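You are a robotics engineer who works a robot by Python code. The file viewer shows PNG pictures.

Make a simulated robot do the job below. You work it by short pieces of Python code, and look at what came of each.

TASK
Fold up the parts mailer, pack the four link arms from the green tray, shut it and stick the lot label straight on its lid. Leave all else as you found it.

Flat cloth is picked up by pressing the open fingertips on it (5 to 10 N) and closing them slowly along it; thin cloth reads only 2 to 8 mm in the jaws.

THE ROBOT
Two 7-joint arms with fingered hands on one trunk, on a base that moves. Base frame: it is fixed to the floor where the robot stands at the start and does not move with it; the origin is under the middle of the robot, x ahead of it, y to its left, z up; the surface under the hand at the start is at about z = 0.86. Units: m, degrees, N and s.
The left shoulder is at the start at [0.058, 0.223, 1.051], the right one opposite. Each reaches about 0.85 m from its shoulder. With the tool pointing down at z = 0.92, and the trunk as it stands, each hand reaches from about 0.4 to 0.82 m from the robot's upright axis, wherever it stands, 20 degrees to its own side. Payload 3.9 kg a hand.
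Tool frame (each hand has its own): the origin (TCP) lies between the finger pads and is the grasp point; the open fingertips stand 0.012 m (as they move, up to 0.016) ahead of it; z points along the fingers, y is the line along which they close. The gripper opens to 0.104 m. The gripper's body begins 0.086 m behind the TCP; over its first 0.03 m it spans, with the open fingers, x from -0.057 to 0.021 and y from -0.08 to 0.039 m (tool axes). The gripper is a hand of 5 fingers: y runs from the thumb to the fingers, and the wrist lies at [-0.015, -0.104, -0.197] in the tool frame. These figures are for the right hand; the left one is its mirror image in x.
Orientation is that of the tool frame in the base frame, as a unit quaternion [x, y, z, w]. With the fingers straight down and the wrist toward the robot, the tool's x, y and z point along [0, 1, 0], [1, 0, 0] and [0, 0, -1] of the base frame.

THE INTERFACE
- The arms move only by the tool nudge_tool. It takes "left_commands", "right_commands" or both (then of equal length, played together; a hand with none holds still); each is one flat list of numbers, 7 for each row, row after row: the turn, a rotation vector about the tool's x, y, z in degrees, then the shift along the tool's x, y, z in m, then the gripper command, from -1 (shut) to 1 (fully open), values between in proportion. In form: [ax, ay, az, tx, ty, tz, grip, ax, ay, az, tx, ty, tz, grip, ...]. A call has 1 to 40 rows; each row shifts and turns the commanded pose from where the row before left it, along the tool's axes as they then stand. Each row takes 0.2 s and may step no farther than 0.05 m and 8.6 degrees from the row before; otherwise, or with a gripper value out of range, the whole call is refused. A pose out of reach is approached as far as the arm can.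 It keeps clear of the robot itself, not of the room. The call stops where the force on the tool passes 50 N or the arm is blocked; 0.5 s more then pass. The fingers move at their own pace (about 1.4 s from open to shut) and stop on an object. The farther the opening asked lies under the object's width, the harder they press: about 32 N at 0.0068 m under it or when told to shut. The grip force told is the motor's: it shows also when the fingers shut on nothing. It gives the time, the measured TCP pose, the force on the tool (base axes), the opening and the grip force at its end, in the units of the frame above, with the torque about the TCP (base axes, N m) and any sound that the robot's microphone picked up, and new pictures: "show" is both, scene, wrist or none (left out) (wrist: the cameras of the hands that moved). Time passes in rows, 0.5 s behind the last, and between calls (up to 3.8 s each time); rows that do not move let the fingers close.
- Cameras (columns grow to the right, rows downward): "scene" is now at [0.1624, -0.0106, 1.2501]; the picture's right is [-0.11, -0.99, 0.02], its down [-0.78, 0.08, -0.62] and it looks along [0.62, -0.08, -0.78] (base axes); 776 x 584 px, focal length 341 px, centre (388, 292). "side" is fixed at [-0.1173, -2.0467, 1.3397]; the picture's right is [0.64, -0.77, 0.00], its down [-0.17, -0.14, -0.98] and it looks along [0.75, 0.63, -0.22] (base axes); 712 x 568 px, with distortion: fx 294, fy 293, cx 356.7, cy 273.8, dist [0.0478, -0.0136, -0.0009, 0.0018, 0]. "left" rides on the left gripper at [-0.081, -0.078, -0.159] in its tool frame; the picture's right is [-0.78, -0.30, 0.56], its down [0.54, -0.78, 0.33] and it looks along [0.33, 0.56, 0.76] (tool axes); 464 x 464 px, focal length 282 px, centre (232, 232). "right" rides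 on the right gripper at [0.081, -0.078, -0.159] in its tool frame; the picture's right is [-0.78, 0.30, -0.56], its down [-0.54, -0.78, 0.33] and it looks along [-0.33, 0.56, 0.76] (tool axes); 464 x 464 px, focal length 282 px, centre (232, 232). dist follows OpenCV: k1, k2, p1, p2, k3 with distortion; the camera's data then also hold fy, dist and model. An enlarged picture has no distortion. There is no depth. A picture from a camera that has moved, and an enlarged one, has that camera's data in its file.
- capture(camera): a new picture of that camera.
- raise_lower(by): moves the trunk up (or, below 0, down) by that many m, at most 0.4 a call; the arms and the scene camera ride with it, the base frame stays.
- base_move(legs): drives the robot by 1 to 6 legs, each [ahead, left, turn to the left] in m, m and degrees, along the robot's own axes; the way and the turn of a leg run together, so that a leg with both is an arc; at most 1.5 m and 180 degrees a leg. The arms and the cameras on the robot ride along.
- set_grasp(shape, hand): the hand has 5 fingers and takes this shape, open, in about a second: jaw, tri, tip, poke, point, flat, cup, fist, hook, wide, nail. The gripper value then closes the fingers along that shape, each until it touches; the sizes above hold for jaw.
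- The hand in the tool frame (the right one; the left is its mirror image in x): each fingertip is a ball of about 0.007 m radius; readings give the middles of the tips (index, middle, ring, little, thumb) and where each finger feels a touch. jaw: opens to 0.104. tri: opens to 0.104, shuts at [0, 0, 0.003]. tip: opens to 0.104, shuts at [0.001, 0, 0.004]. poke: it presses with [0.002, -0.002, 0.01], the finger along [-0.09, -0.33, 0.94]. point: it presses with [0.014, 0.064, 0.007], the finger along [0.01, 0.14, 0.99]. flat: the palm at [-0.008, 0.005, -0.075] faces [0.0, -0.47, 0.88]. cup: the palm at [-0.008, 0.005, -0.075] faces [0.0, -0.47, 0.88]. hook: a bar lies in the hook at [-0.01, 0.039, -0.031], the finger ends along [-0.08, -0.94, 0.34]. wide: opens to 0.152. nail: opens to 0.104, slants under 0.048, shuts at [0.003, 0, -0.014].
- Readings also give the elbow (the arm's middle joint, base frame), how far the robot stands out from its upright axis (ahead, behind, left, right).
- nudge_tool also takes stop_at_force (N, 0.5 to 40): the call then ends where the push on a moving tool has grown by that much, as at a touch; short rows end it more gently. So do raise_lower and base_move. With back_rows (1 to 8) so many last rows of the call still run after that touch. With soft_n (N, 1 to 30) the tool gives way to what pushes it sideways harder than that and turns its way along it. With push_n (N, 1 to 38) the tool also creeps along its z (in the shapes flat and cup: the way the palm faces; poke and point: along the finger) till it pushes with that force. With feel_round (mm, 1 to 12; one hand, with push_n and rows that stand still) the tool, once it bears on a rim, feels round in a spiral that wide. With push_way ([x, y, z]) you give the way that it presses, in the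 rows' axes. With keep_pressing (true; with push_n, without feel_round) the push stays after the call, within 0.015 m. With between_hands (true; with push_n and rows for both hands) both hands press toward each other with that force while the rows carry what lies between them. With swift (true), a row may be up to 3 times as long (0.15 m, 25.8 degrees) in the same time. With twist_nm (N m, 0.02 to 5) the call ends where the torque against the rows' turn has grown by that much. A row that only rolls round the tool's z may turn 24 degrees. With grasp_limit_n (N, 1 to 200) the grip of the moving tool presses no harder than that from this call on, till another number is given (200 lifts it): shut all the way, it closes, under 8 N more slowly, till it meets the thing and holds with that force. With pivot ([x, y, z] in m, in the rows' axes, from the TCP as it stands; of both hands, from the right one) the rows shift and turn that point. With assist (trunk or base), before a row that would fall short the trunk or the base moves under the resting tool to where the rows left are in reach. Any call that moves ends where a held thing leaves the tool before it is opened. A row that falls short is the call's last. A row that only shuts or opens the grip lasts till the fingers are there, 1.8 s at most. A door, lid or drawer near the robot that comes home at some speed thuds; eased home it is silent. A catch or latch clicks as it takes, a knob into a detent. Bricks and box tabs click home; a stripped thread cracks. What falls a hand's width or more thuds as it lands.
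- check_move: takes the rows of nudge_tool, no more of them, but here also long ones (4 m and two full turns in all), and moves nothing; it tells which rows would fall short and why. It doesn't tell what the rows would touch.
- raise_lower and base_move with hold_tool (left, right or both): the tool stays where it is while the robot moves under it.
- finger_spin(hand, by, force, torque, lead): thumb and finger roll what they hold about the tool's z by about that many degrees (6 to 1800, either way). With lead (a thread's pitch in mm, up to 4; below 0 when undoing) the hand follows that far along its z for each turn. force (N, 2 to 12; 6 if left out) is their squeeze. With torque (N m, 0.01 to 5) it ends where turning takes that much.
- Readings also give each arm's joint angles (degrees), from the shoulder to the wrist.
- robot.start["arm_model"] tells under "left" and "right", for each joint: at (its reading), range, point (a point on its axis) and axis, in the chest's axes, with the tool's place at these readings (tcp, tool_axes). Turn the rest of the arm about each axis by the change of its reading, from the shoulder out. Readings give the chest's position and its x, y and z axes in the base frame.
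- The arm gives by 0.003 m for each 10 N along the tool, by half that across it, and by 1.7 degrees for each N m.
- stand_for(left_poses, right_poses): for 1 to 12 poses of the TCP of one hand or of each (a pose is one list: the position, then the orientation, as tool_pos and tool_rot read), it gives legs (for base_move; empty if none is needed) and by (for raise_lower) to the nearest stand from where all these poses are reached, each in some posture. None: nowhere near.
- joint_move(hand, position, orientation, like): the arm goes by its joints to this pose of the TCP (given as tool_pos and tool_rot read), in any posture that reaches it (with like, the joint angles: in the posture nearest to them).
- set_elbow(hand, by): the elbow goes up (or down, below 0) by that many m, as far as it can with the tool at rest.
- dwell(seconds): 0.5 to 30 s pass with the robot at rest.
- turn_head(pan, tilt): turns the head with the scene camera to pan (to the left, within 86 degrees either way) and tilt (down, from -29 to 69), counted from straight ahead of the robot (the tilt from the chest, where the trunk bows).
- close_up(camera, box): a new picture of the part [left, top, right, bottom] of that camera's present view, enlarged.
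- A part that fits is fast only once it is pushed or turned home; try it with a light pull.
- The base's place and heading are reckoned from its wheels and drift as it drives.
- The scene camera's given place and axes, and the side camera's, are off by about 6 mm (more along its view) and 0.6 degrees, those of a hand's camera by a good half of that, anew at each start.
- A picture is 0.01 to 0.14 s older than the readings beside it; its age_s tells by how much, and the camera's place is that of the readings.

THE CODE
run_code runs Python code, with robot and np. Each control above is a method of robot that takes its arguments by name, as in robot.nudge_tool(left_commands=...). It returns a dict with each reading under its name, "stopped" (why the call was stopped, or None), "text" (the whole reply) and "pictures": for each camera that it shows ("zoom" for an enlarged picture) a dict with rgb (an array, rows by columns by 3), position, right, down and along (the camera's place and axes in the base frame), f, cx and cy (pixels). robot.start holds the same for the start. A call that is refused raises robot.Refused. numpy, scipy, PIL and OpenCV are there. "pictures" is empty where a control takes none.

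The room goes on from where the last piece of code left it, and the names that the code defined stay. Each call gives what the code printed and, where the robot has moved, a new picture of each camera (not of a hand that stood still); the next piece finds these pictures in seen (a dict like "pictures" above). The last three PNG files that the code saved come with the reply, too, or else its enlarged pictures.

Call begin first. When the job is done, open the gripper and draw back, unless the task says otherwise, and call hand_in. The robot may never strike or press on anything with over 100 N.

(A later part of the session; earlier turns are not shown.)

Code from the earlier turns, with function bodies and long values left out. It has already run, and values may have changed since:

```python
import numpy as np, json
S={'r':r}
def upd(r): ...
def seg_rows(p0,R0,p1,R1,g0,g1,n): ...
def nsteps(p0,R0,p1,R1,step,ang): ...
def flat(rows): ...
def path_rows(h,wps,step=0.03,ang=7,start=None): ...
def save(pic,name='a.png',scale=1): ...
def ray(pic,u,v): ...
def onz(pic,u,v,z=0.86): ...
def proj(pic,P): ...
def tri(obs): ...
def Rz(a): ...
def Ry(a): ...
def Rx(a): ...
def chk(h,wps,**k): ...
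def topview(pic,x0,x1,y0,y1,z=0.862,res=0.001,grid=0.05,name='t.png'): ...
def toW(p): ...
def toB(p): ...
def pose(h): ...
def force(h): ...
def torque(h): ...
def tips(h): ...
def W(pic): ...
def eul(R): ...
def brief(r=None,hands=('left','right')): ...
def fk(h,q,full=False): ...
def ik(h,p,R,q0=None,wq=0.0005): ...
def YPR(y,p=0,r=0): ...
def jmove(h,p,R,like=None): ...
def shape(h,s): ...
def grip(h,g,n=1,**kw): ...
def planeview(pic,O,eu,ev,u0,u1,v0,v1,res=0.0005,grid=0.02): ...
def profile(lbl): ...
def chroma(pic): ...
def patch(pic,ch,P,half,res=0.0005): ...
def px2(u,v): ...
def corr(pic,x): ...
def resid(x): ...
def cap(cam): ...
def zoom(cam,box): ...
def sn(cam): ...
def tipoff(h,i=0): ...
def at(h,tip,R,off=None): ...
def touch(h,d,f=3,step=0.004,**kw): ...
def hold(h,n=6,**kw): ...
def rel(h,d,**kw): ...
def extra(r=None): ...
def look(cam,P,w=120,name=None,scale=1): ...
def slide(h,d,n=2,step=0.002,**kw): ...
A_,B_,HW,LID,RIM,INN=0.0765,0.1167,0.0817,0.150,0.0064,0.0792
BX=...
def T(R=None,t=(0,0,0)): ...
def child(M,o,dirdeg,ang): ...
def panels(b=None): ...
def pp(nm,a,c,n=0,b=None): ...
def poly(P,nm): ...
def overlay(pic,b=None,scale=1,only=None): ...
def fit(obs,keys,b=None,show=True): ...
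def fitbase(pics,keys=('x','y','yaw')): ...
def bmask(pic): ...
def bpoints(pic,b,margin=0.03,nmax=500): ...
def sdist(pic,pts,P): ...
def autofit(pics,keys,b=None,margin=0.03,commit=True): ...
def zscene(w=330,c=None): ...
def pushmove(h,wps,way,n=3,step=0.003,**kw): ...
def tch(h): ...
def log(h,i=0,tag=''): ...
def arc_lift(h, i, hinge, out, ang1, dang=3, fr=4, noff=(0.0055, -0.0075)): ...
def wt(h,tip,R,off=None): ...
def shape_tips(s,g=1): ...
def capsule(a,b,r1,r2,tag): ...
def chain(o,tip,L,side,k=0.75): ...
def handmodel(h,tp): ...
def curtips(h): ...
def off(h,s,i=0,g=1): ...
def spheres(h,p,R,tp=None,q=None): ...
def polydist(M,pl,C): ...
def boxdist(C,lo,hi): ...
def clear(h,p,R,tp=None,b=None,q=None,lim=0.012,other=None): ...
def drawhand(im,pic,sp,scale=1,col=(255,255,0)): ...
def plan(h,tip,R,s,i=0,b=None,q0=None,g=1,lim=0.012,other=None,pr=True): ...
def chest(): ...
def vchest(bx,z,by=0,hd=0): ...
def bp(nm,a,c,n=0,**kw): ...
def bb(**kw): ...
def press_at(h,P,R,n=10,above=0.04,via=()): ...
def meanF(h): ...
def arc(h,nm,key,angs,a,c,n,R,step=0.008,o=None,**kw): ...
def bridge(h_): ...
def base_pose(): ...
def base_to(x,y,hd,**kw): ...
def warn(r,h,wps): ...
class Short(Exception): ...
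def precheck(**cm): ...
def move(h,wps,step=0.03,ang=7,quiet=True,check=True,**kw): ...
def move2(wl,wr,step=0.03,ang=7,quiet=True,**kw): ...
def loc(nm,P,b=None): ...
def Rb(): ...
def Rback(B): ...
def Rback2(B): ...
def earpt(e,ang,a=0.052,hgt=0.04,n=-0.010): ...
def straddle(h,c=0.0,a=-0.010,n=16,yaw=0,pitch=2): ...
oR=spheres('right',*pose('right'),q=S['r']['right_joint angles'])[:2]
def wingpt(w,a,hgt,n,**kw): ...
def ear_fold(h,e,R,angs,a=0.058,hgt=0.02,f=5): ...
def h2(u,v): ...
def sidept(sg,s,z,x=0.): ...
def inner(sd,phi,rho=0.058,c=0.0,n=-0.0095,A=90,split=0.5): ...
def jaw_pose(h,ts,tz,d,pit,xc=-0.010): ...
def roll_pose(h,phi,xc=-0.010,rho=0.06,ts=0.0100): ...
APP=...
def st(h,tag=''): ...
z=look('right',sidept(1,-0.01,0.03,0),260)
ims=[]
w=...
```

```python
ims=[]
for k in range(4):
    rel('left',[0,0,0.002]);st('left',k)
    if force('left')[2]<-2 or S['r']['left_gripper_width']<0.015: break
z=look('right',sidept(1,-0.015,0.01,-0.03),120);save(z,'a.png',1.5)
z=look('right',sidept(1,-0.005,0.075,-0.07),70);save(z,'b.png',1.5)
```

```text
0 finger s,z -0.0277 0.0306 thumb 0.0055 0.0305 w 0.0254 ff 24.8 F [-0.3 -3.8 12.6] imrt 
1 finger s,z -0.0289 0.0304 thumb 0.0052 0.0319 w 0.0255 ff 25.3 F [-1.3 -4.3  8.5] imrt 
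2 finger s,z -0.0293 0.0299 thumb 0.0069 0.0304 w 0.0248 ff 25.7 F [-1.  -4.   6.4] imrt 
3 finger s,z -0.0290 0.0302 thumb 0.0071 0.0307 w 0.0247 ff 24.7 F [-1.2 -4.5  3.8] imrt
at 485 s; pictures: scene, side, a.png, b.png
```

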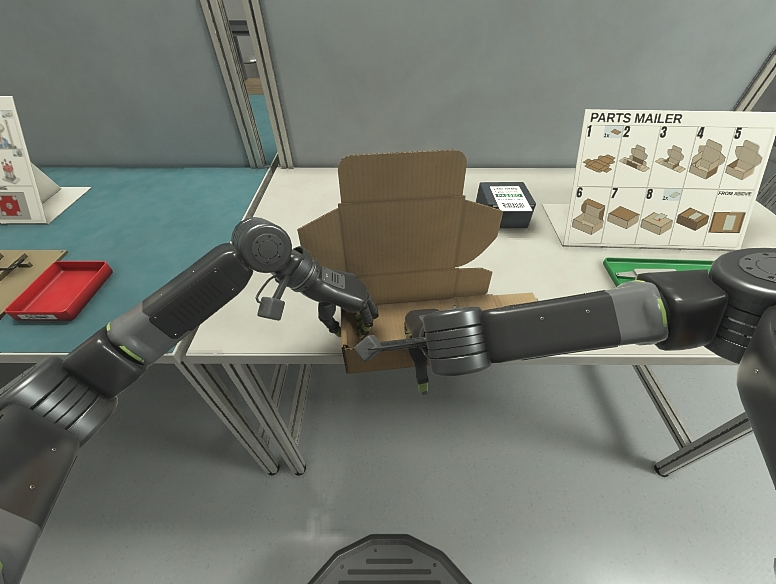

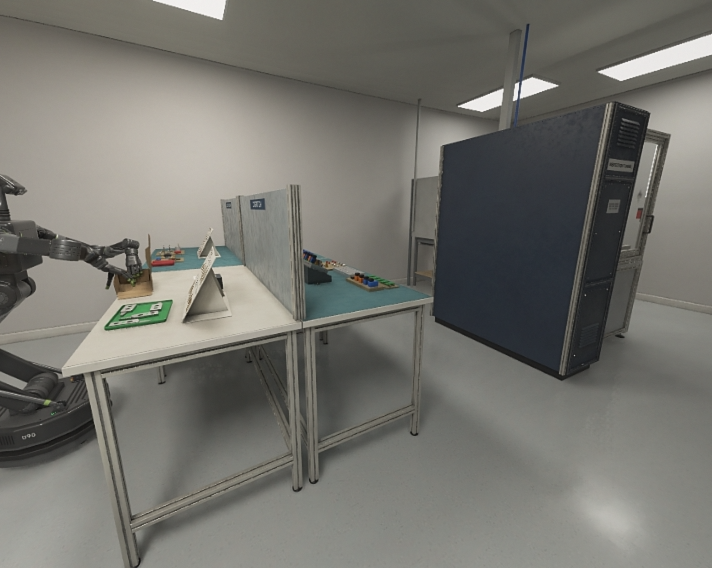

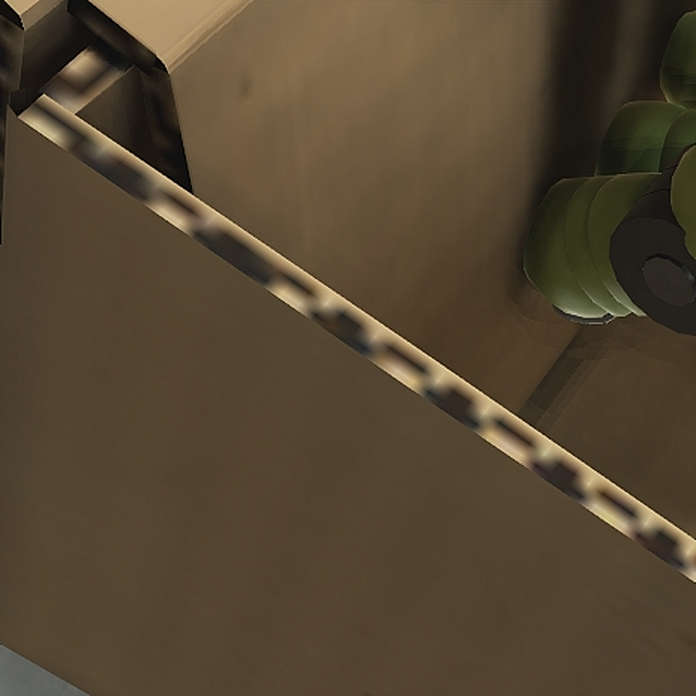

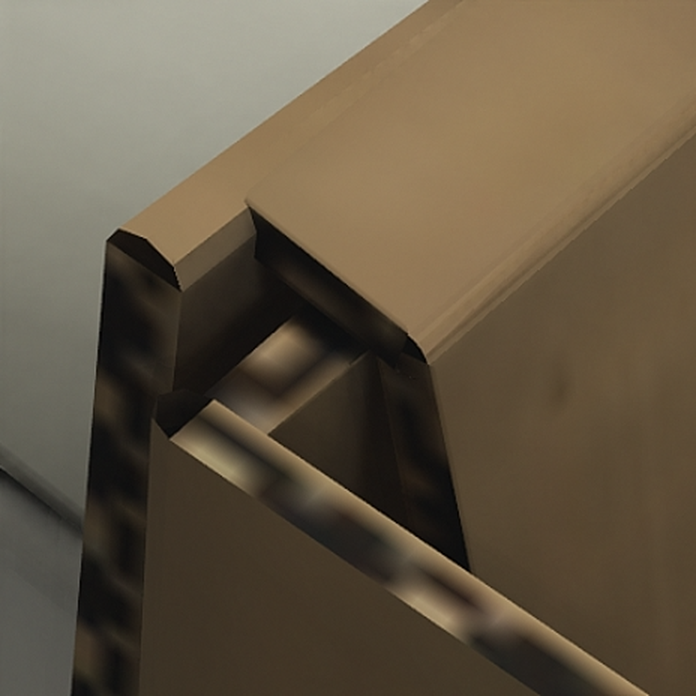

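```python
for k in range(3):
    rel('left',[0,0,0.002]);st('left',k)
    if force('left')[2]<-2 or S['r']['left_gripper_width']<0.015: break
grip('left',-1,n=3,grasp_limit_n=40);st('left','full')
for k in range(3):
    if S['r']['left_gripper_width']<0.015: break
    p,R=pose('left');move('left',[(p,R@Rx(-2.5))]);st('left',('tilt',eul(pose('left')[1])))
z=look('right',sidept(1,-0.01,0.04,-0.03),220);save(z,'a.png',1.5)
```

```text
0 finger s,z -0.0288 0.0298 thumb 0.0074 0.0305 w 0.0248 ff 24.6 F [-3.2 -3.8  0.3] imrt 
1 finger s,z -0.0287 0.0299 thumb 0.0074 0.0307 w 0.0247 ff 25.3 F [-0.9 -4.1 -0.6] imrt 
2 finger s,z -0.0252 0.0299 thumb 0.0076 0.0304 w 0.0217 ff 25.1 F [ 0.2 -3.5  0.2] imrt 
full finger s,z -0.0143 0.0320 thumb 0.0041 0.0335 w 0.0105 ff 31.8 F [-0.9  1.9 -0.2] imrlt
at 487 s; pictures: scene, left, side, a.png
```

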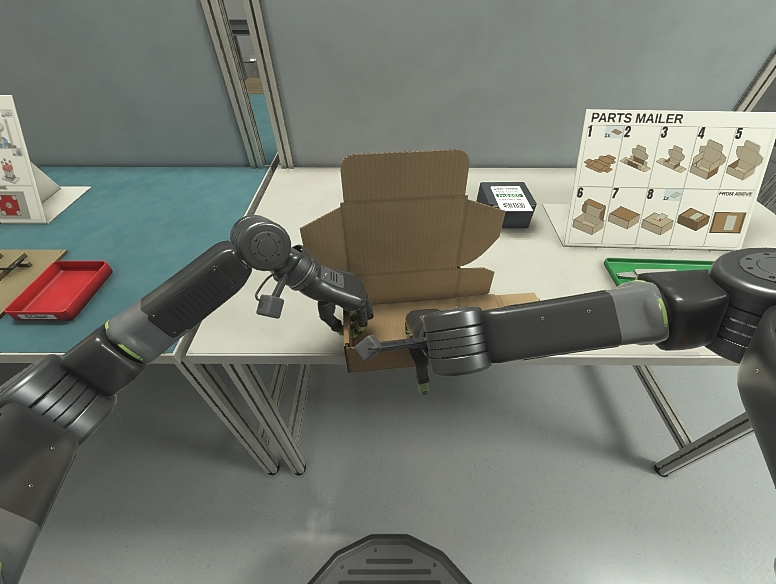

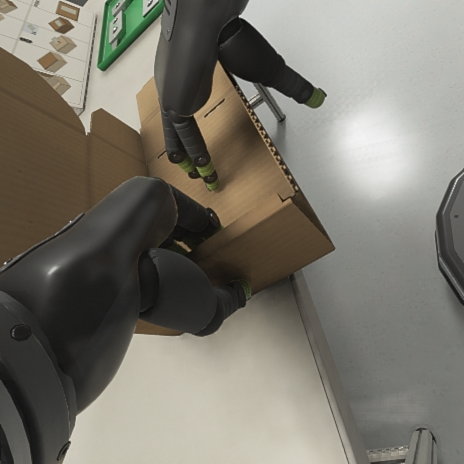

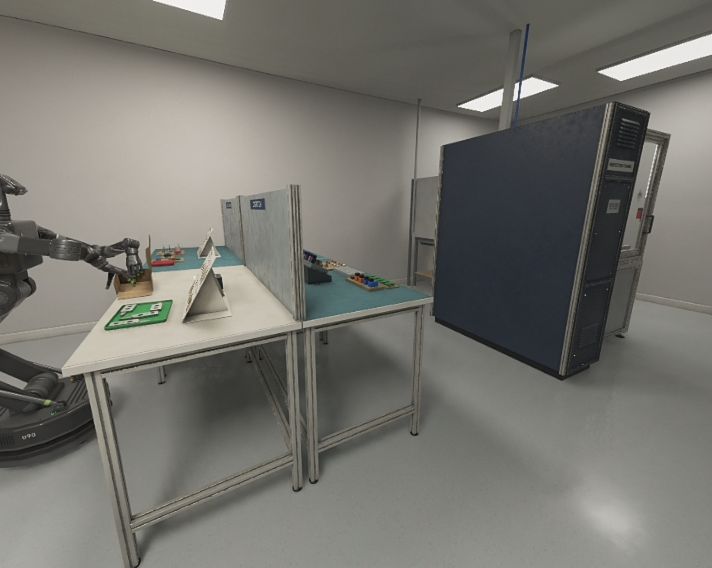

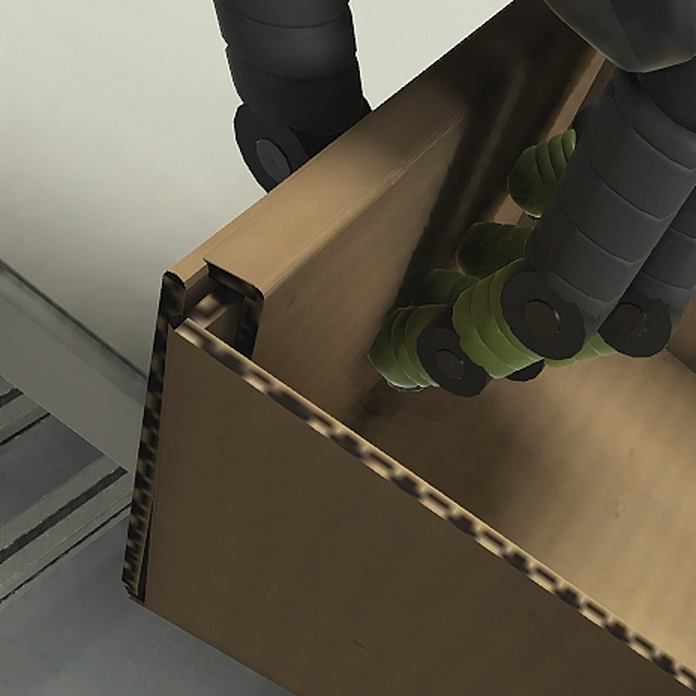

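```python
extra()
for k in range(3):
    rel('left',[0,0,-0.002]);st('left',k);extra()
z=look('right',sidept(1,-0.01,0.04,-0.03),220);save(z,'a.png',1.5)
```

```text
> left_mean force: [0.13, 0.68, -0.22]
  > left_touch: [[-0.0049, 0.0055, 0.0027], [0.0108, 0.0062, 0.0023], [0.0268, 0.0071, -0.0011], [0.0426, 0.0074, -0.0125], [0.0005, -0.0028, 0.001]]
  > right_mean force: [-2.0, -0.33, 16.66]
  > right_still pressing with: 16
  > right_touch: [-, [-0.0087, 0.0627, 0.0111], -, -, -]
0 finger s,z -0.0150 0.0318 thumb 0.0036 0.0336 w 0.0096 ff 32.1 F [ 1.   3.3 -0.2] imrlt 
  > left_touch: [[-0.008, 0.0056, 0.0025], [0.01, 0.0063, 0.002], [0.027, 0.0056, -0.0023], [0.0426, 0.0062, -0.0133], [-0.0009, -0.0026, 0.001]]
  > right_still pressing with: 16
  > right_touch: [-, [-0.0085, 0.0626, 0.011], -, -, -]
1 finger s,z -0.0166 0.0313 thumb 0.0026 0.0333 w 0.0096 ff 32.3 F [-1.5  3.7  1.6] imrlt 
  > left_touch: [[-0.0018, 0.0064, 0.0032], [0.0101, 0.0067, 0.0021], [0.0275, 0.0062, -0.0019], [0.0433, 0.006, -0.0125], [0.0003, -0.0029, 0.0011]]
  > right_still pressing with: 16
  > right_touch: [-, [-0.0091, 0.0635, 0.011], -, -, -]
2 finger s,z -0.0167 0.0310 thumb 0.0025 0.0330 w 0.0099 ff 32.3 F [-2.7  4.6  5.9] imrlt 
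  > left_touch: [[-0.0014, 0.0057, 0.0027], [0.0097, 0.0049, 0.0015], [0.0276, 0.0055, -0.0025], [0.0444, 0.0062, -0.0111], [0.0009, -0.0029, 0.0006]]
  > right_still pressing with: 16
  > right_touch: [-, [-0.009, 0.0629, 0.0112], -, -, -]
at 489 s; pictures: scene, side, a.png
```

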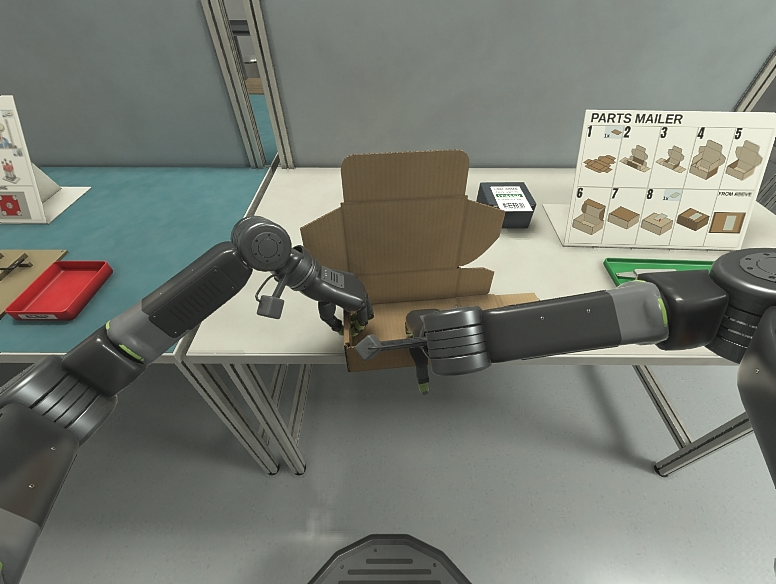

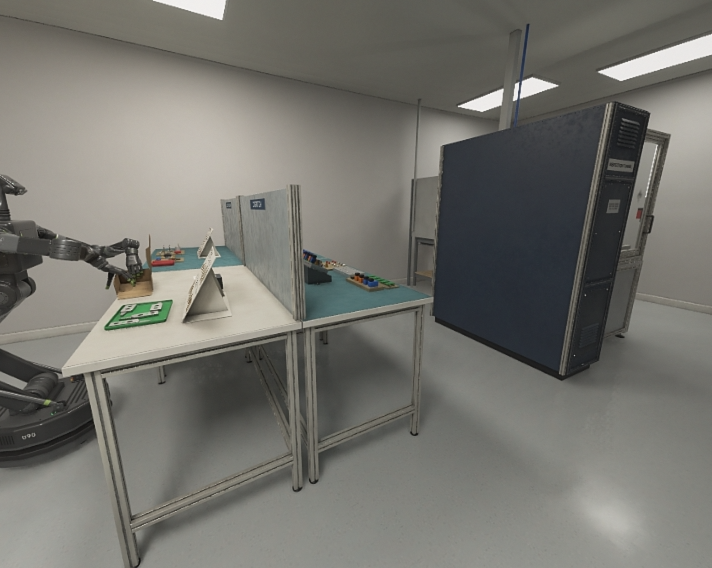

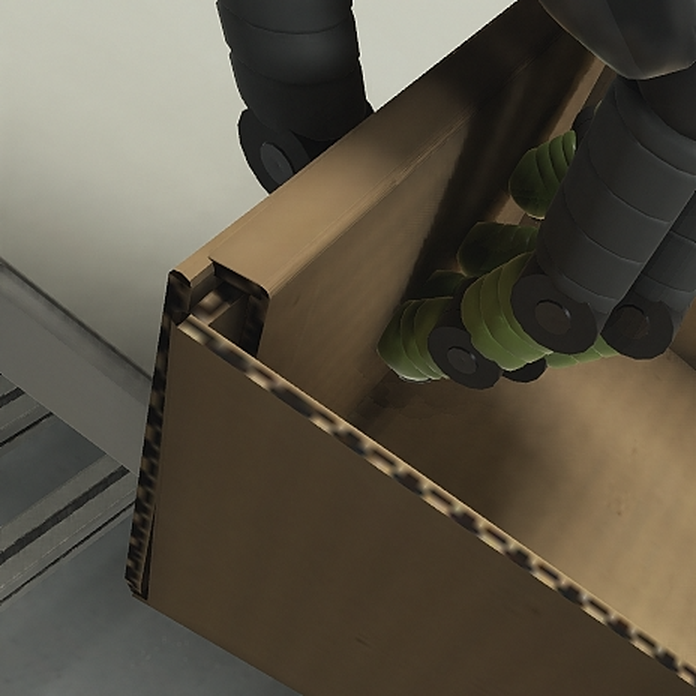

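```python
rel('left',[0,0,0.003])
grip('left',-0.68,n=3);st('left','open1')
z1=look('right',sidept(1,-0.01,0.04,-0.02),220)
grip('left',-0.4,n=3);st('left','open2')
z2=look('right',sidept(1,-0.01,0.04,-0.02),220)
save(np.hstack([z1['rgb'],z2['rgb']]),'a.png',1.3)
```

```text
open1 finger s,z -0.0161 0.0306 thumb 0.0085 0.0325 w 0.0175 ff 0.0 F [ 1.1 -2.  -0.4] mr 
   >> heard: click, click
open2 finger s,z -0.0270 0.0292 thumb 0.0179 0.0303 w 0.0301 ff 0.1 F [-0.7 -1.1 -0.4]
at 494 s; pictures: scene, left, side, a.png
```

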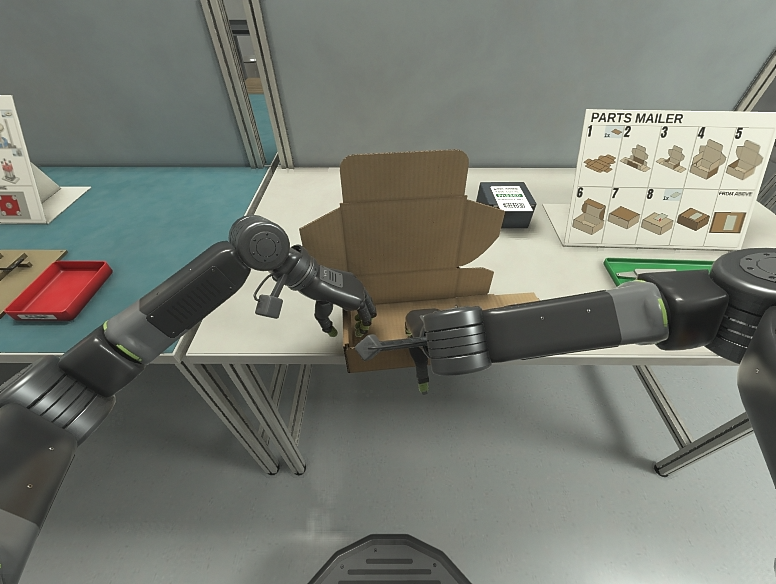

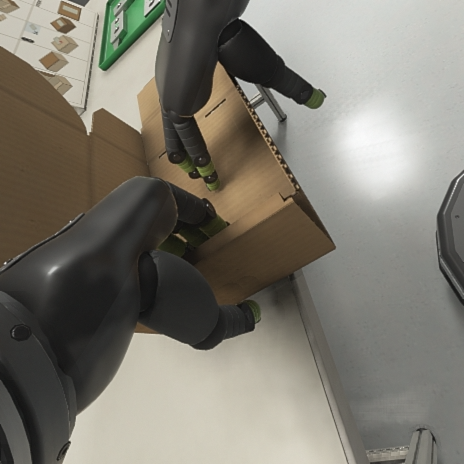

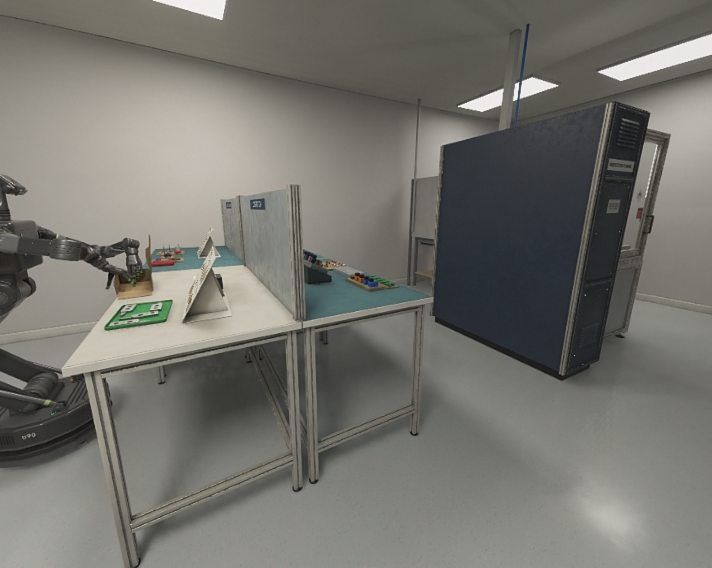

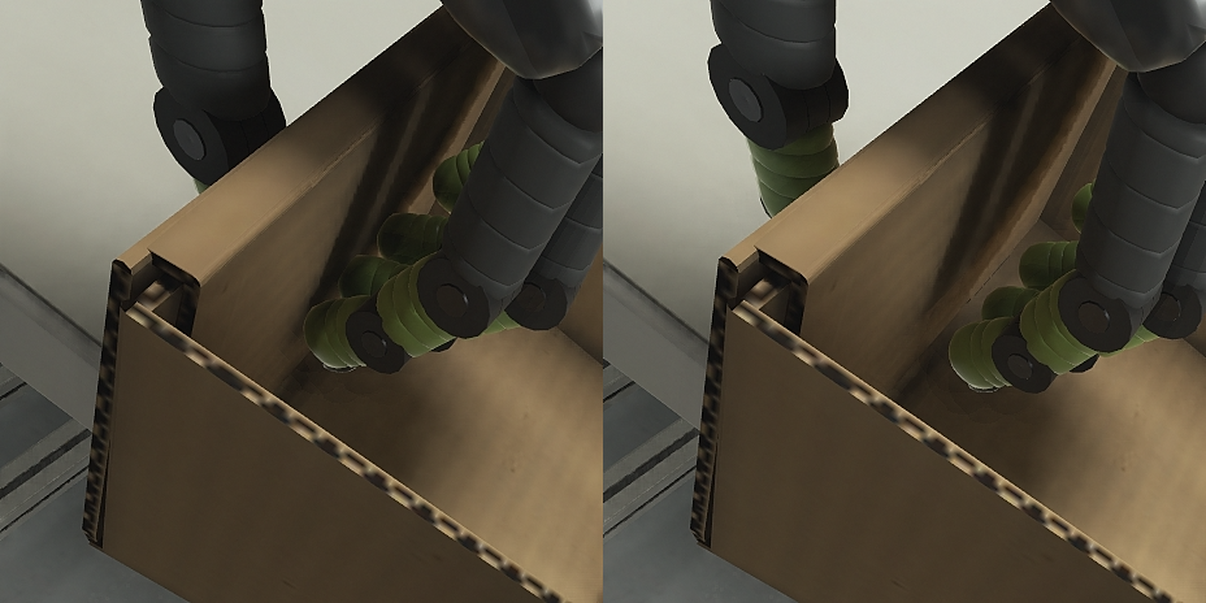

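```python
BX.update(sL=90,rL=90,iL=90,eFL=90,eBL=90,F=87,B=87,lid=-2)
autofit([zscene(400),cap('right'),cap('left')],['x','y','yaw','B','lid'],margin=0.012)
grip('left',-1,n=2,grasp_limit_n=18);st('left')
hold('right',5)
piv=tips('right')[1];p,R=pose('left')
move('left',[(piv+Rz(a)@(p-piv),Rz(a)@R) for a in(-4,-8,-12,-14)],step=0.004,ang=2);st('left')
grip('left',-0.2,n=2,grasp_limit_n=200)
BX['yaw']=-6
autofit([zscene(400),cap('right'),cap('left')],['x','y','yaw','B','lid'],margin=0.02)
rel('left',[0,0,0.10],step=0.015)
p,R=pose('right');move('right',[(p+[0,0,0.11],)],step=0.015)
rel('right',[-0.03,-0.2,0.02]);rel('left',[-0.03,0.05,0.0])
ZS=zscene(330);autofit([ZS,cap('right'),cap('left')],['x','y','yaw','B','lid','eFR','eBR'],margin=0.012)
save(overlay(ZS),'a.png');save(look('scene',sidept(1,-0.01,0.03),130),'b.png')
```

```text
x=0.3720 y=-0.0322 yaw=6.9(0) B=87.4(0) lid=-3.2(1) | med 0.76 [345, 195, 450]
 finger s,z -0.0114 0.0312 thumb 0.0068 0.0315 w 0.0056 ff 17.4 F [-0.  -3.4  0.7] imrlt 
t 497.0 stopped: None
  right p [ 0.3039 -0.0473  0.8752] ypr [ 6.8  0.8 -0.1] F [0.5 0.9 6.2] T [-0.   -0.48  0.07] w 0.0999 ff 0.1 J [  85   30 -103  120   39  -78   93]
  > left_mean force: [-1.8, -2.34, -0.07]
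  > left_touch: [[-0.0062, 0.0044, 0.0041], [0.0104, 0.006, 0.0025], [0.0274, 0.0055, 0.001], [0.0419, 0.0062, -0.0122], [0.0003, -0.0039, 0.0035]]
  > right_mean force: [0.67, -0.05, 9.44]
  > right_still pressing with: 5
  > right_touch: [-, [-0.009, 0.0628, 0.0123], -, -, -]
 finger s,z -0.0186 0.0308 thumb 0.0025 0.0317 w 0.0049 ff 18.0 F [-3.8  2.1  2.8] imrlt 
x=0.3845 y=-0.0333 yaw=-1.6(0) B=85.9(0) lid=-0.2(1) | med 0.68 [374, 215, 442]
x=0.3858 y=-0.0339 yaw=-1.9(0) B=85.8(0) lid=0.4(1) eFR=-0.7(1) eBR=-0.7(1) | med 0.61 [536, 434, 457]
at 511 s; pictures: scene, right, left, side, a.png, b.png
```

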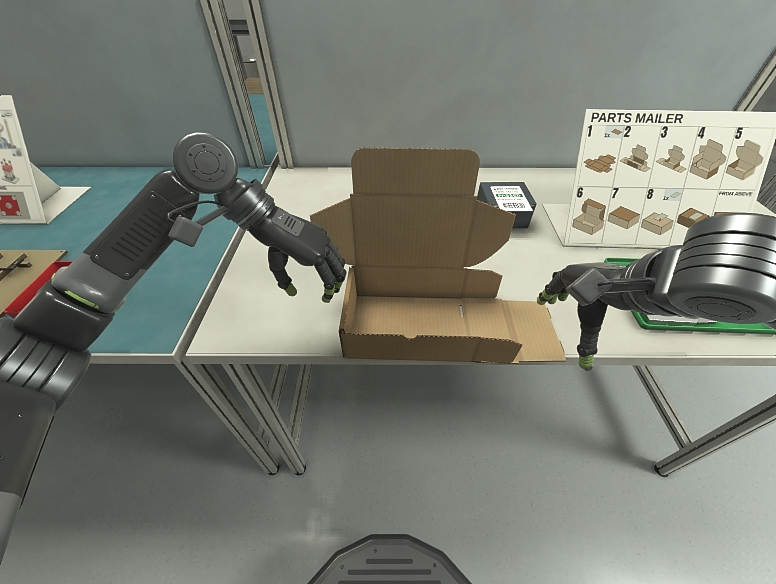

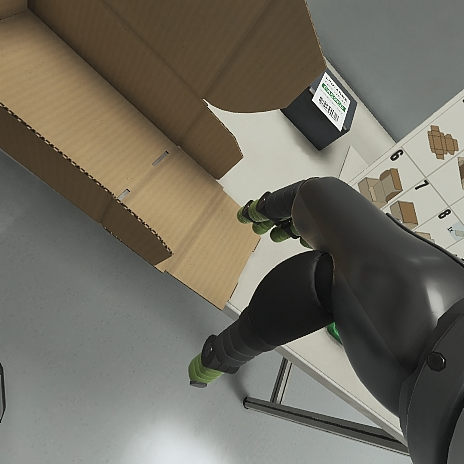

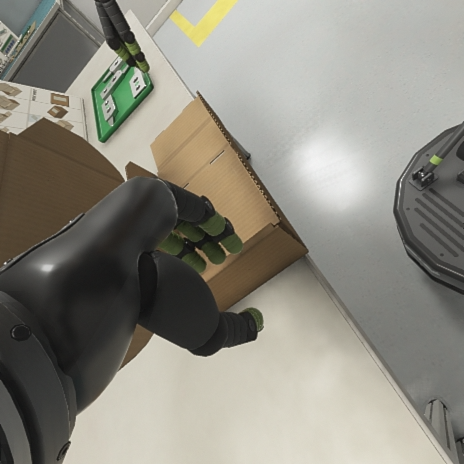

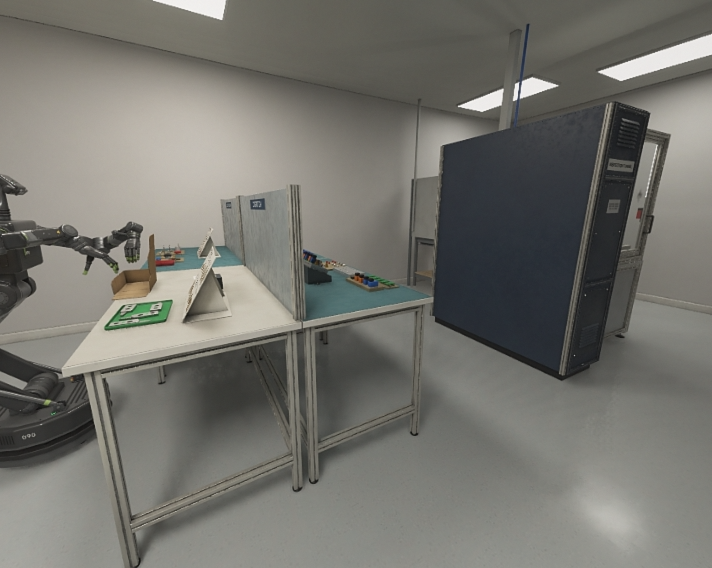

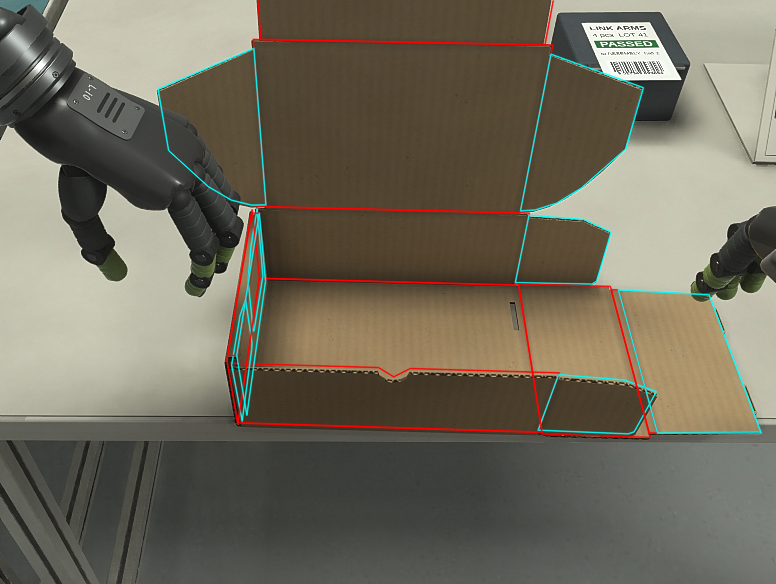

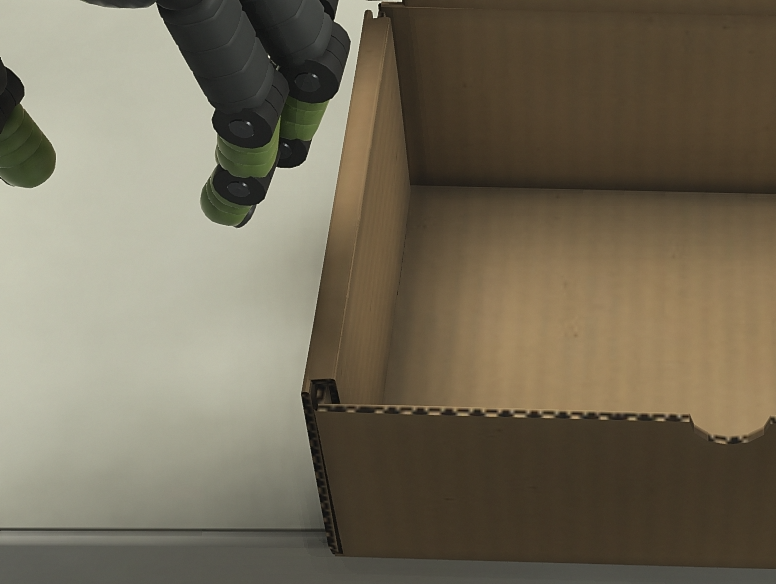

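```python
shape('right','point')
RR=YPR(20,0);P=bp('iR',0.04,0.073+0.018)
move('right',[at('right',P+[0,0,0.05],RR),at('right',P+[0,0,0.014],RR)],step=0.02)
touch('right',[0,0,-0.02],1.5);log('right')
rel('right',[-0.045,0,0],step=0.005);log('right')
rel('right',[0.02,-0.02,0.06])
BX.update(yaw=-7,x=0.378)
ZS=zscene(330);autofit([ZS,cap('right'),cap('left')],['x','y','yaw','B','lid'],margin=0.02)
BX.update(fit([(ZS,'F',(HW,.1132),(0,0))],[],show=False) if False else {})
print(bp('sR',0.058,-0.078))
grip('left',1)
move('left',[([0.30,0.12,1.02],YPR(-30,0))])
straddle('left',0.02)
ZS=zscene(330);autofit([ZS,cap('right'),cap('left')],['x','y','yaw','B','lid'],margin=0.012)
save(overlay(ZS),'a.png');save(overlay(cap('right'),None,2),'b.png')
```

```text
right tip [ 0.4659 -0.2842  0.8649] F [-0.4 -0.8  2. ]  c0:[ 1.  -0.2 -5. ] stopped in row 4 (right hand): the force on the tool changed
 right tip [ 0.4202 -0.282   0.8652] F [-0.1  0.4  0.5]  c0:[-1.  -0.5 -4.8] 
x=0.3766 y=-0.0282 yaw=-7.5(0) B=85.6(0) lid=0.3(1) | med 0.83 [595, 416, 497]
[ 0.2764 -0.1912  0.862 ]
hold left tip [ 0.3684 -0.0053  0.8709] F [-3.   2.5 15.9]  c1:[ 3.3 -4.1 -8.1] 
x=0.3775 y=-0.0278 yaw=-7.4(0) B=85.7(0) lid=1.1(1) | med 0.84 [561, 764, 513]
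at 531 s; pictures: scene, right, left, side, a.png, b.png
```

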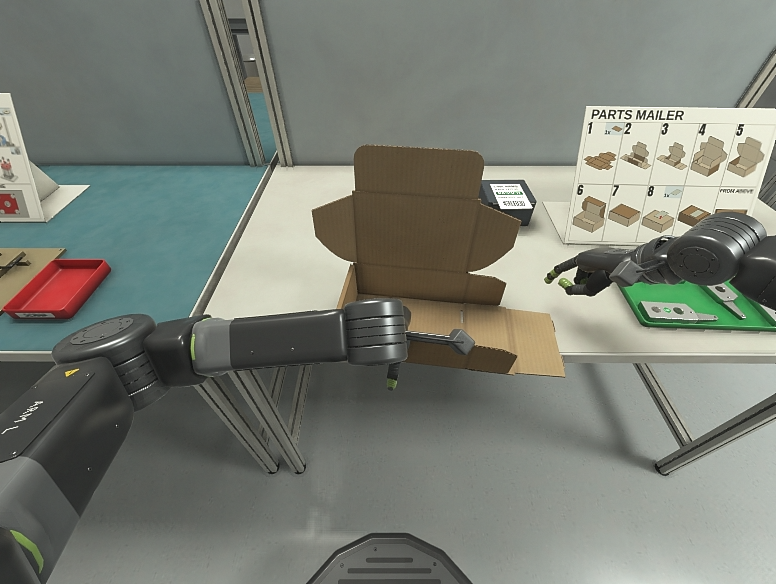

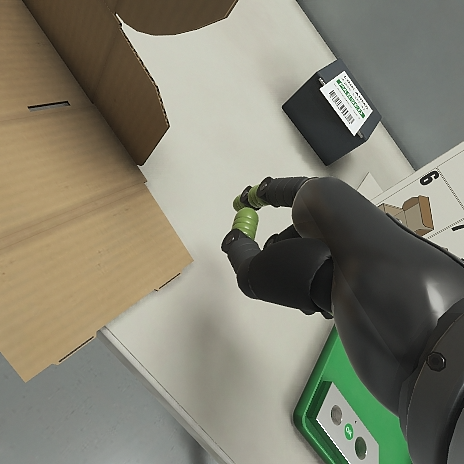

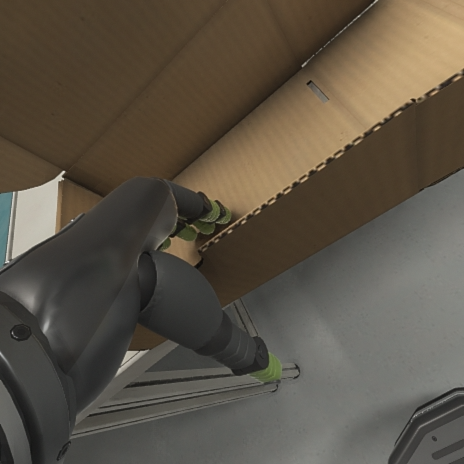

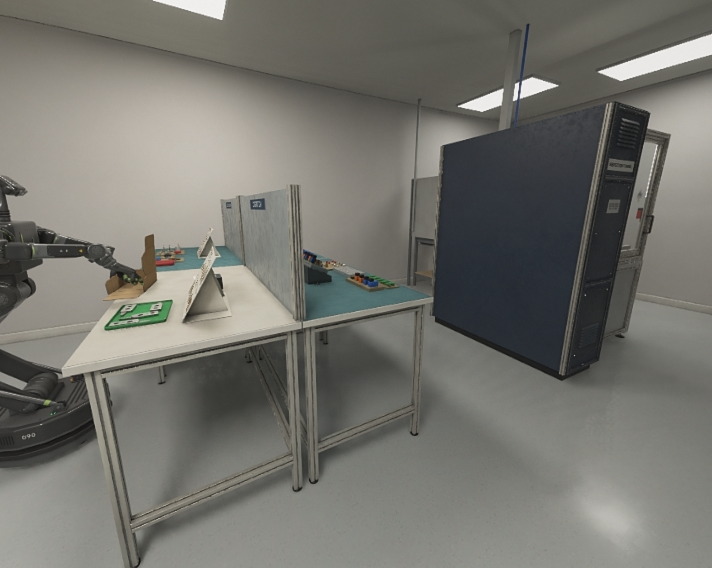

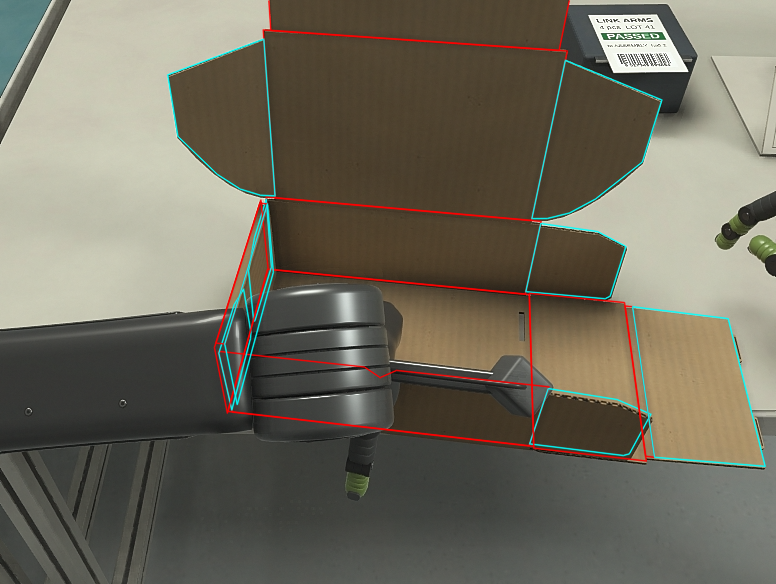

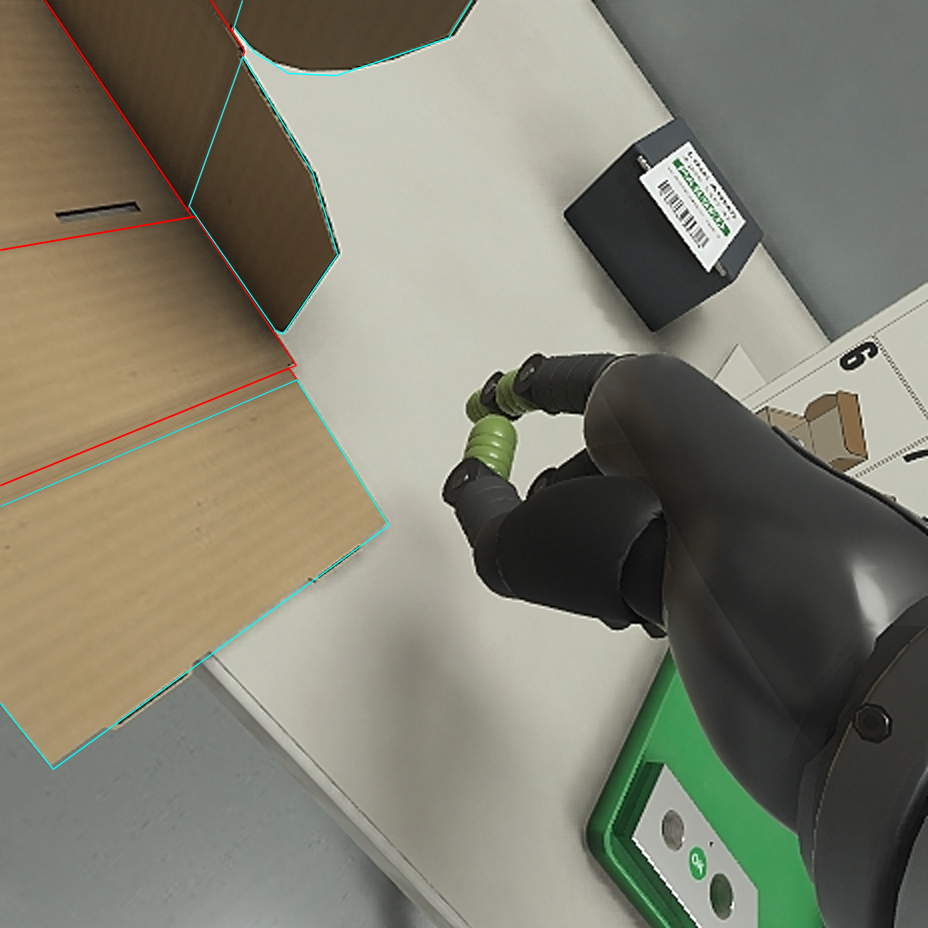

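```python
BX['F']=85
oL=spheres('left',*pose('left'),q=S['r']['left_joint angles'])[:2]
RE=Rb()@YPR(85,-15);q=None
for ang in(-15,0,60,126): q=plan('right',earpt('eBR',ang,0.058,0.018),RE,'point',b=bb(eBR=max(ang,0)),q0=q,other=oL,lim=0.015)
P=earpt('eBR',-15,0.058,0.018)
move('right',[at('right',P+Rb()@[0,-0.06,0.04],RE),at('right',P+Rb()@[0,-0.03,0],RE),at('right',P,RE)],step=0.02)
ok=ear_fold('right','eBR',RE,(5,20,35,50,65,80),hgt=0.018)
if ok: ok=ear_fold('right','eBR',RE,(95,110,125),hgt=0.022)
print(ok)
if ok:
    move('right',[at('right',earpt('eBR',a_,0.058,0.022),RE) for a_ in(110,90,70)],step=0.01)
    rel('right',Rb()@[-0.02,-0.05,0.03]);BX['eBR']=87
ZR=cap('right');ZS=zscene(330)
autofit([ZS,cap('left'),ZR],['x','y','yaw','B','lid','eBR'],margin=0.012)
save(overlay(ZR,None,2),'a.png');save(overlay(ZS),'b.png')
```

```text
right [ 0.458 -0.206  0.878] [ 77.6 -15.    0. ] [ 66  42 -65  49 123 -72 -85]  {'eBR': 'i1:13 i2:14', 'table': 'i3:11'}
right [ 0.442 -0.209  0.879] [ 77.6 -15.    0. ] [ 65  45 -65  55 124 -71 -84]  {'eBR': 'i2:0 i1:0 i3:1', 'sR': 'i3:13', 'table': 'i3:12'}
right [ 0.39  -0.182  0.883] [ 77.6 -15.    0. ] [ 60  54 -65  76 123 -61 -75]  {'eBR': 'i3:1 i2:5', 'sR': 'i3:14'}
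right [ 0.391 -0.118  0.884] [ 77.6 -15.    0. ] [ 61  50 -68  82 118 -55 -66]  {'base': 'i3:15', 'eBR': 'i3:1 i2:5', 'wR': 'palm:6 l1:11 r1:14'}
5 right tip [ 0.4368 -0.2091  0.8798] F [-0.3  0.5 -0.5]  c0:[ -9.5 -12.2  25.9] 
20 right tip [ 0.422  -0.2067  0.8808] F [0.3 0.2 0. ]  c0:[-7.2 -3.3 16.3] 
35 right tip [ 0.4095 -0.2002  0.8816] F [ 1.8 -0.6 -0.2]  c0:[-3.6  9.1 -3.9] 
50 right tip [ 0.3953 -0.1893  0.8829] F [ 0.7 -1.  -0.1]  c0:[-2.8  7.2 -5.4] 
65 right tip [ 0.3878 -0.1769  0.8832] F [ 0.4 -0.4  0.4]  c0:[-3.3  8.5 -4.1] 
80 right tip [ 0.3855 -0.1635  0.8868] F [ 0.6 -0.6  0.3]  c0:[-4.1  6.7 -4.2] 
95 right tip [ 0.3784 -0.1469  0.8851] F [ 0.5 -1.7 -0.1]  c0:[ 3.6  6.9 -2.2] 
110 right tip [ 0.3868 -0.1312  0.8899] F [-0.7 -0.8 -1.2]  c0:[ 4.9  6.4 -3.3] 
125 right tip [ 0.3908 -0.1201  0.8869] F [-1.5 -0.9 -0.6]  c0:[ 4.6  7.5 -4. ] 
True
x=0.3780 y=-0.0283 yaw=-7.4(0) B=85.7(0) lid=-0.1(1) eBR=80.5(0) | med 0.82 [506, 361, 763]
at 549 s; pictures: scene, right, side, a.png, b.png
```

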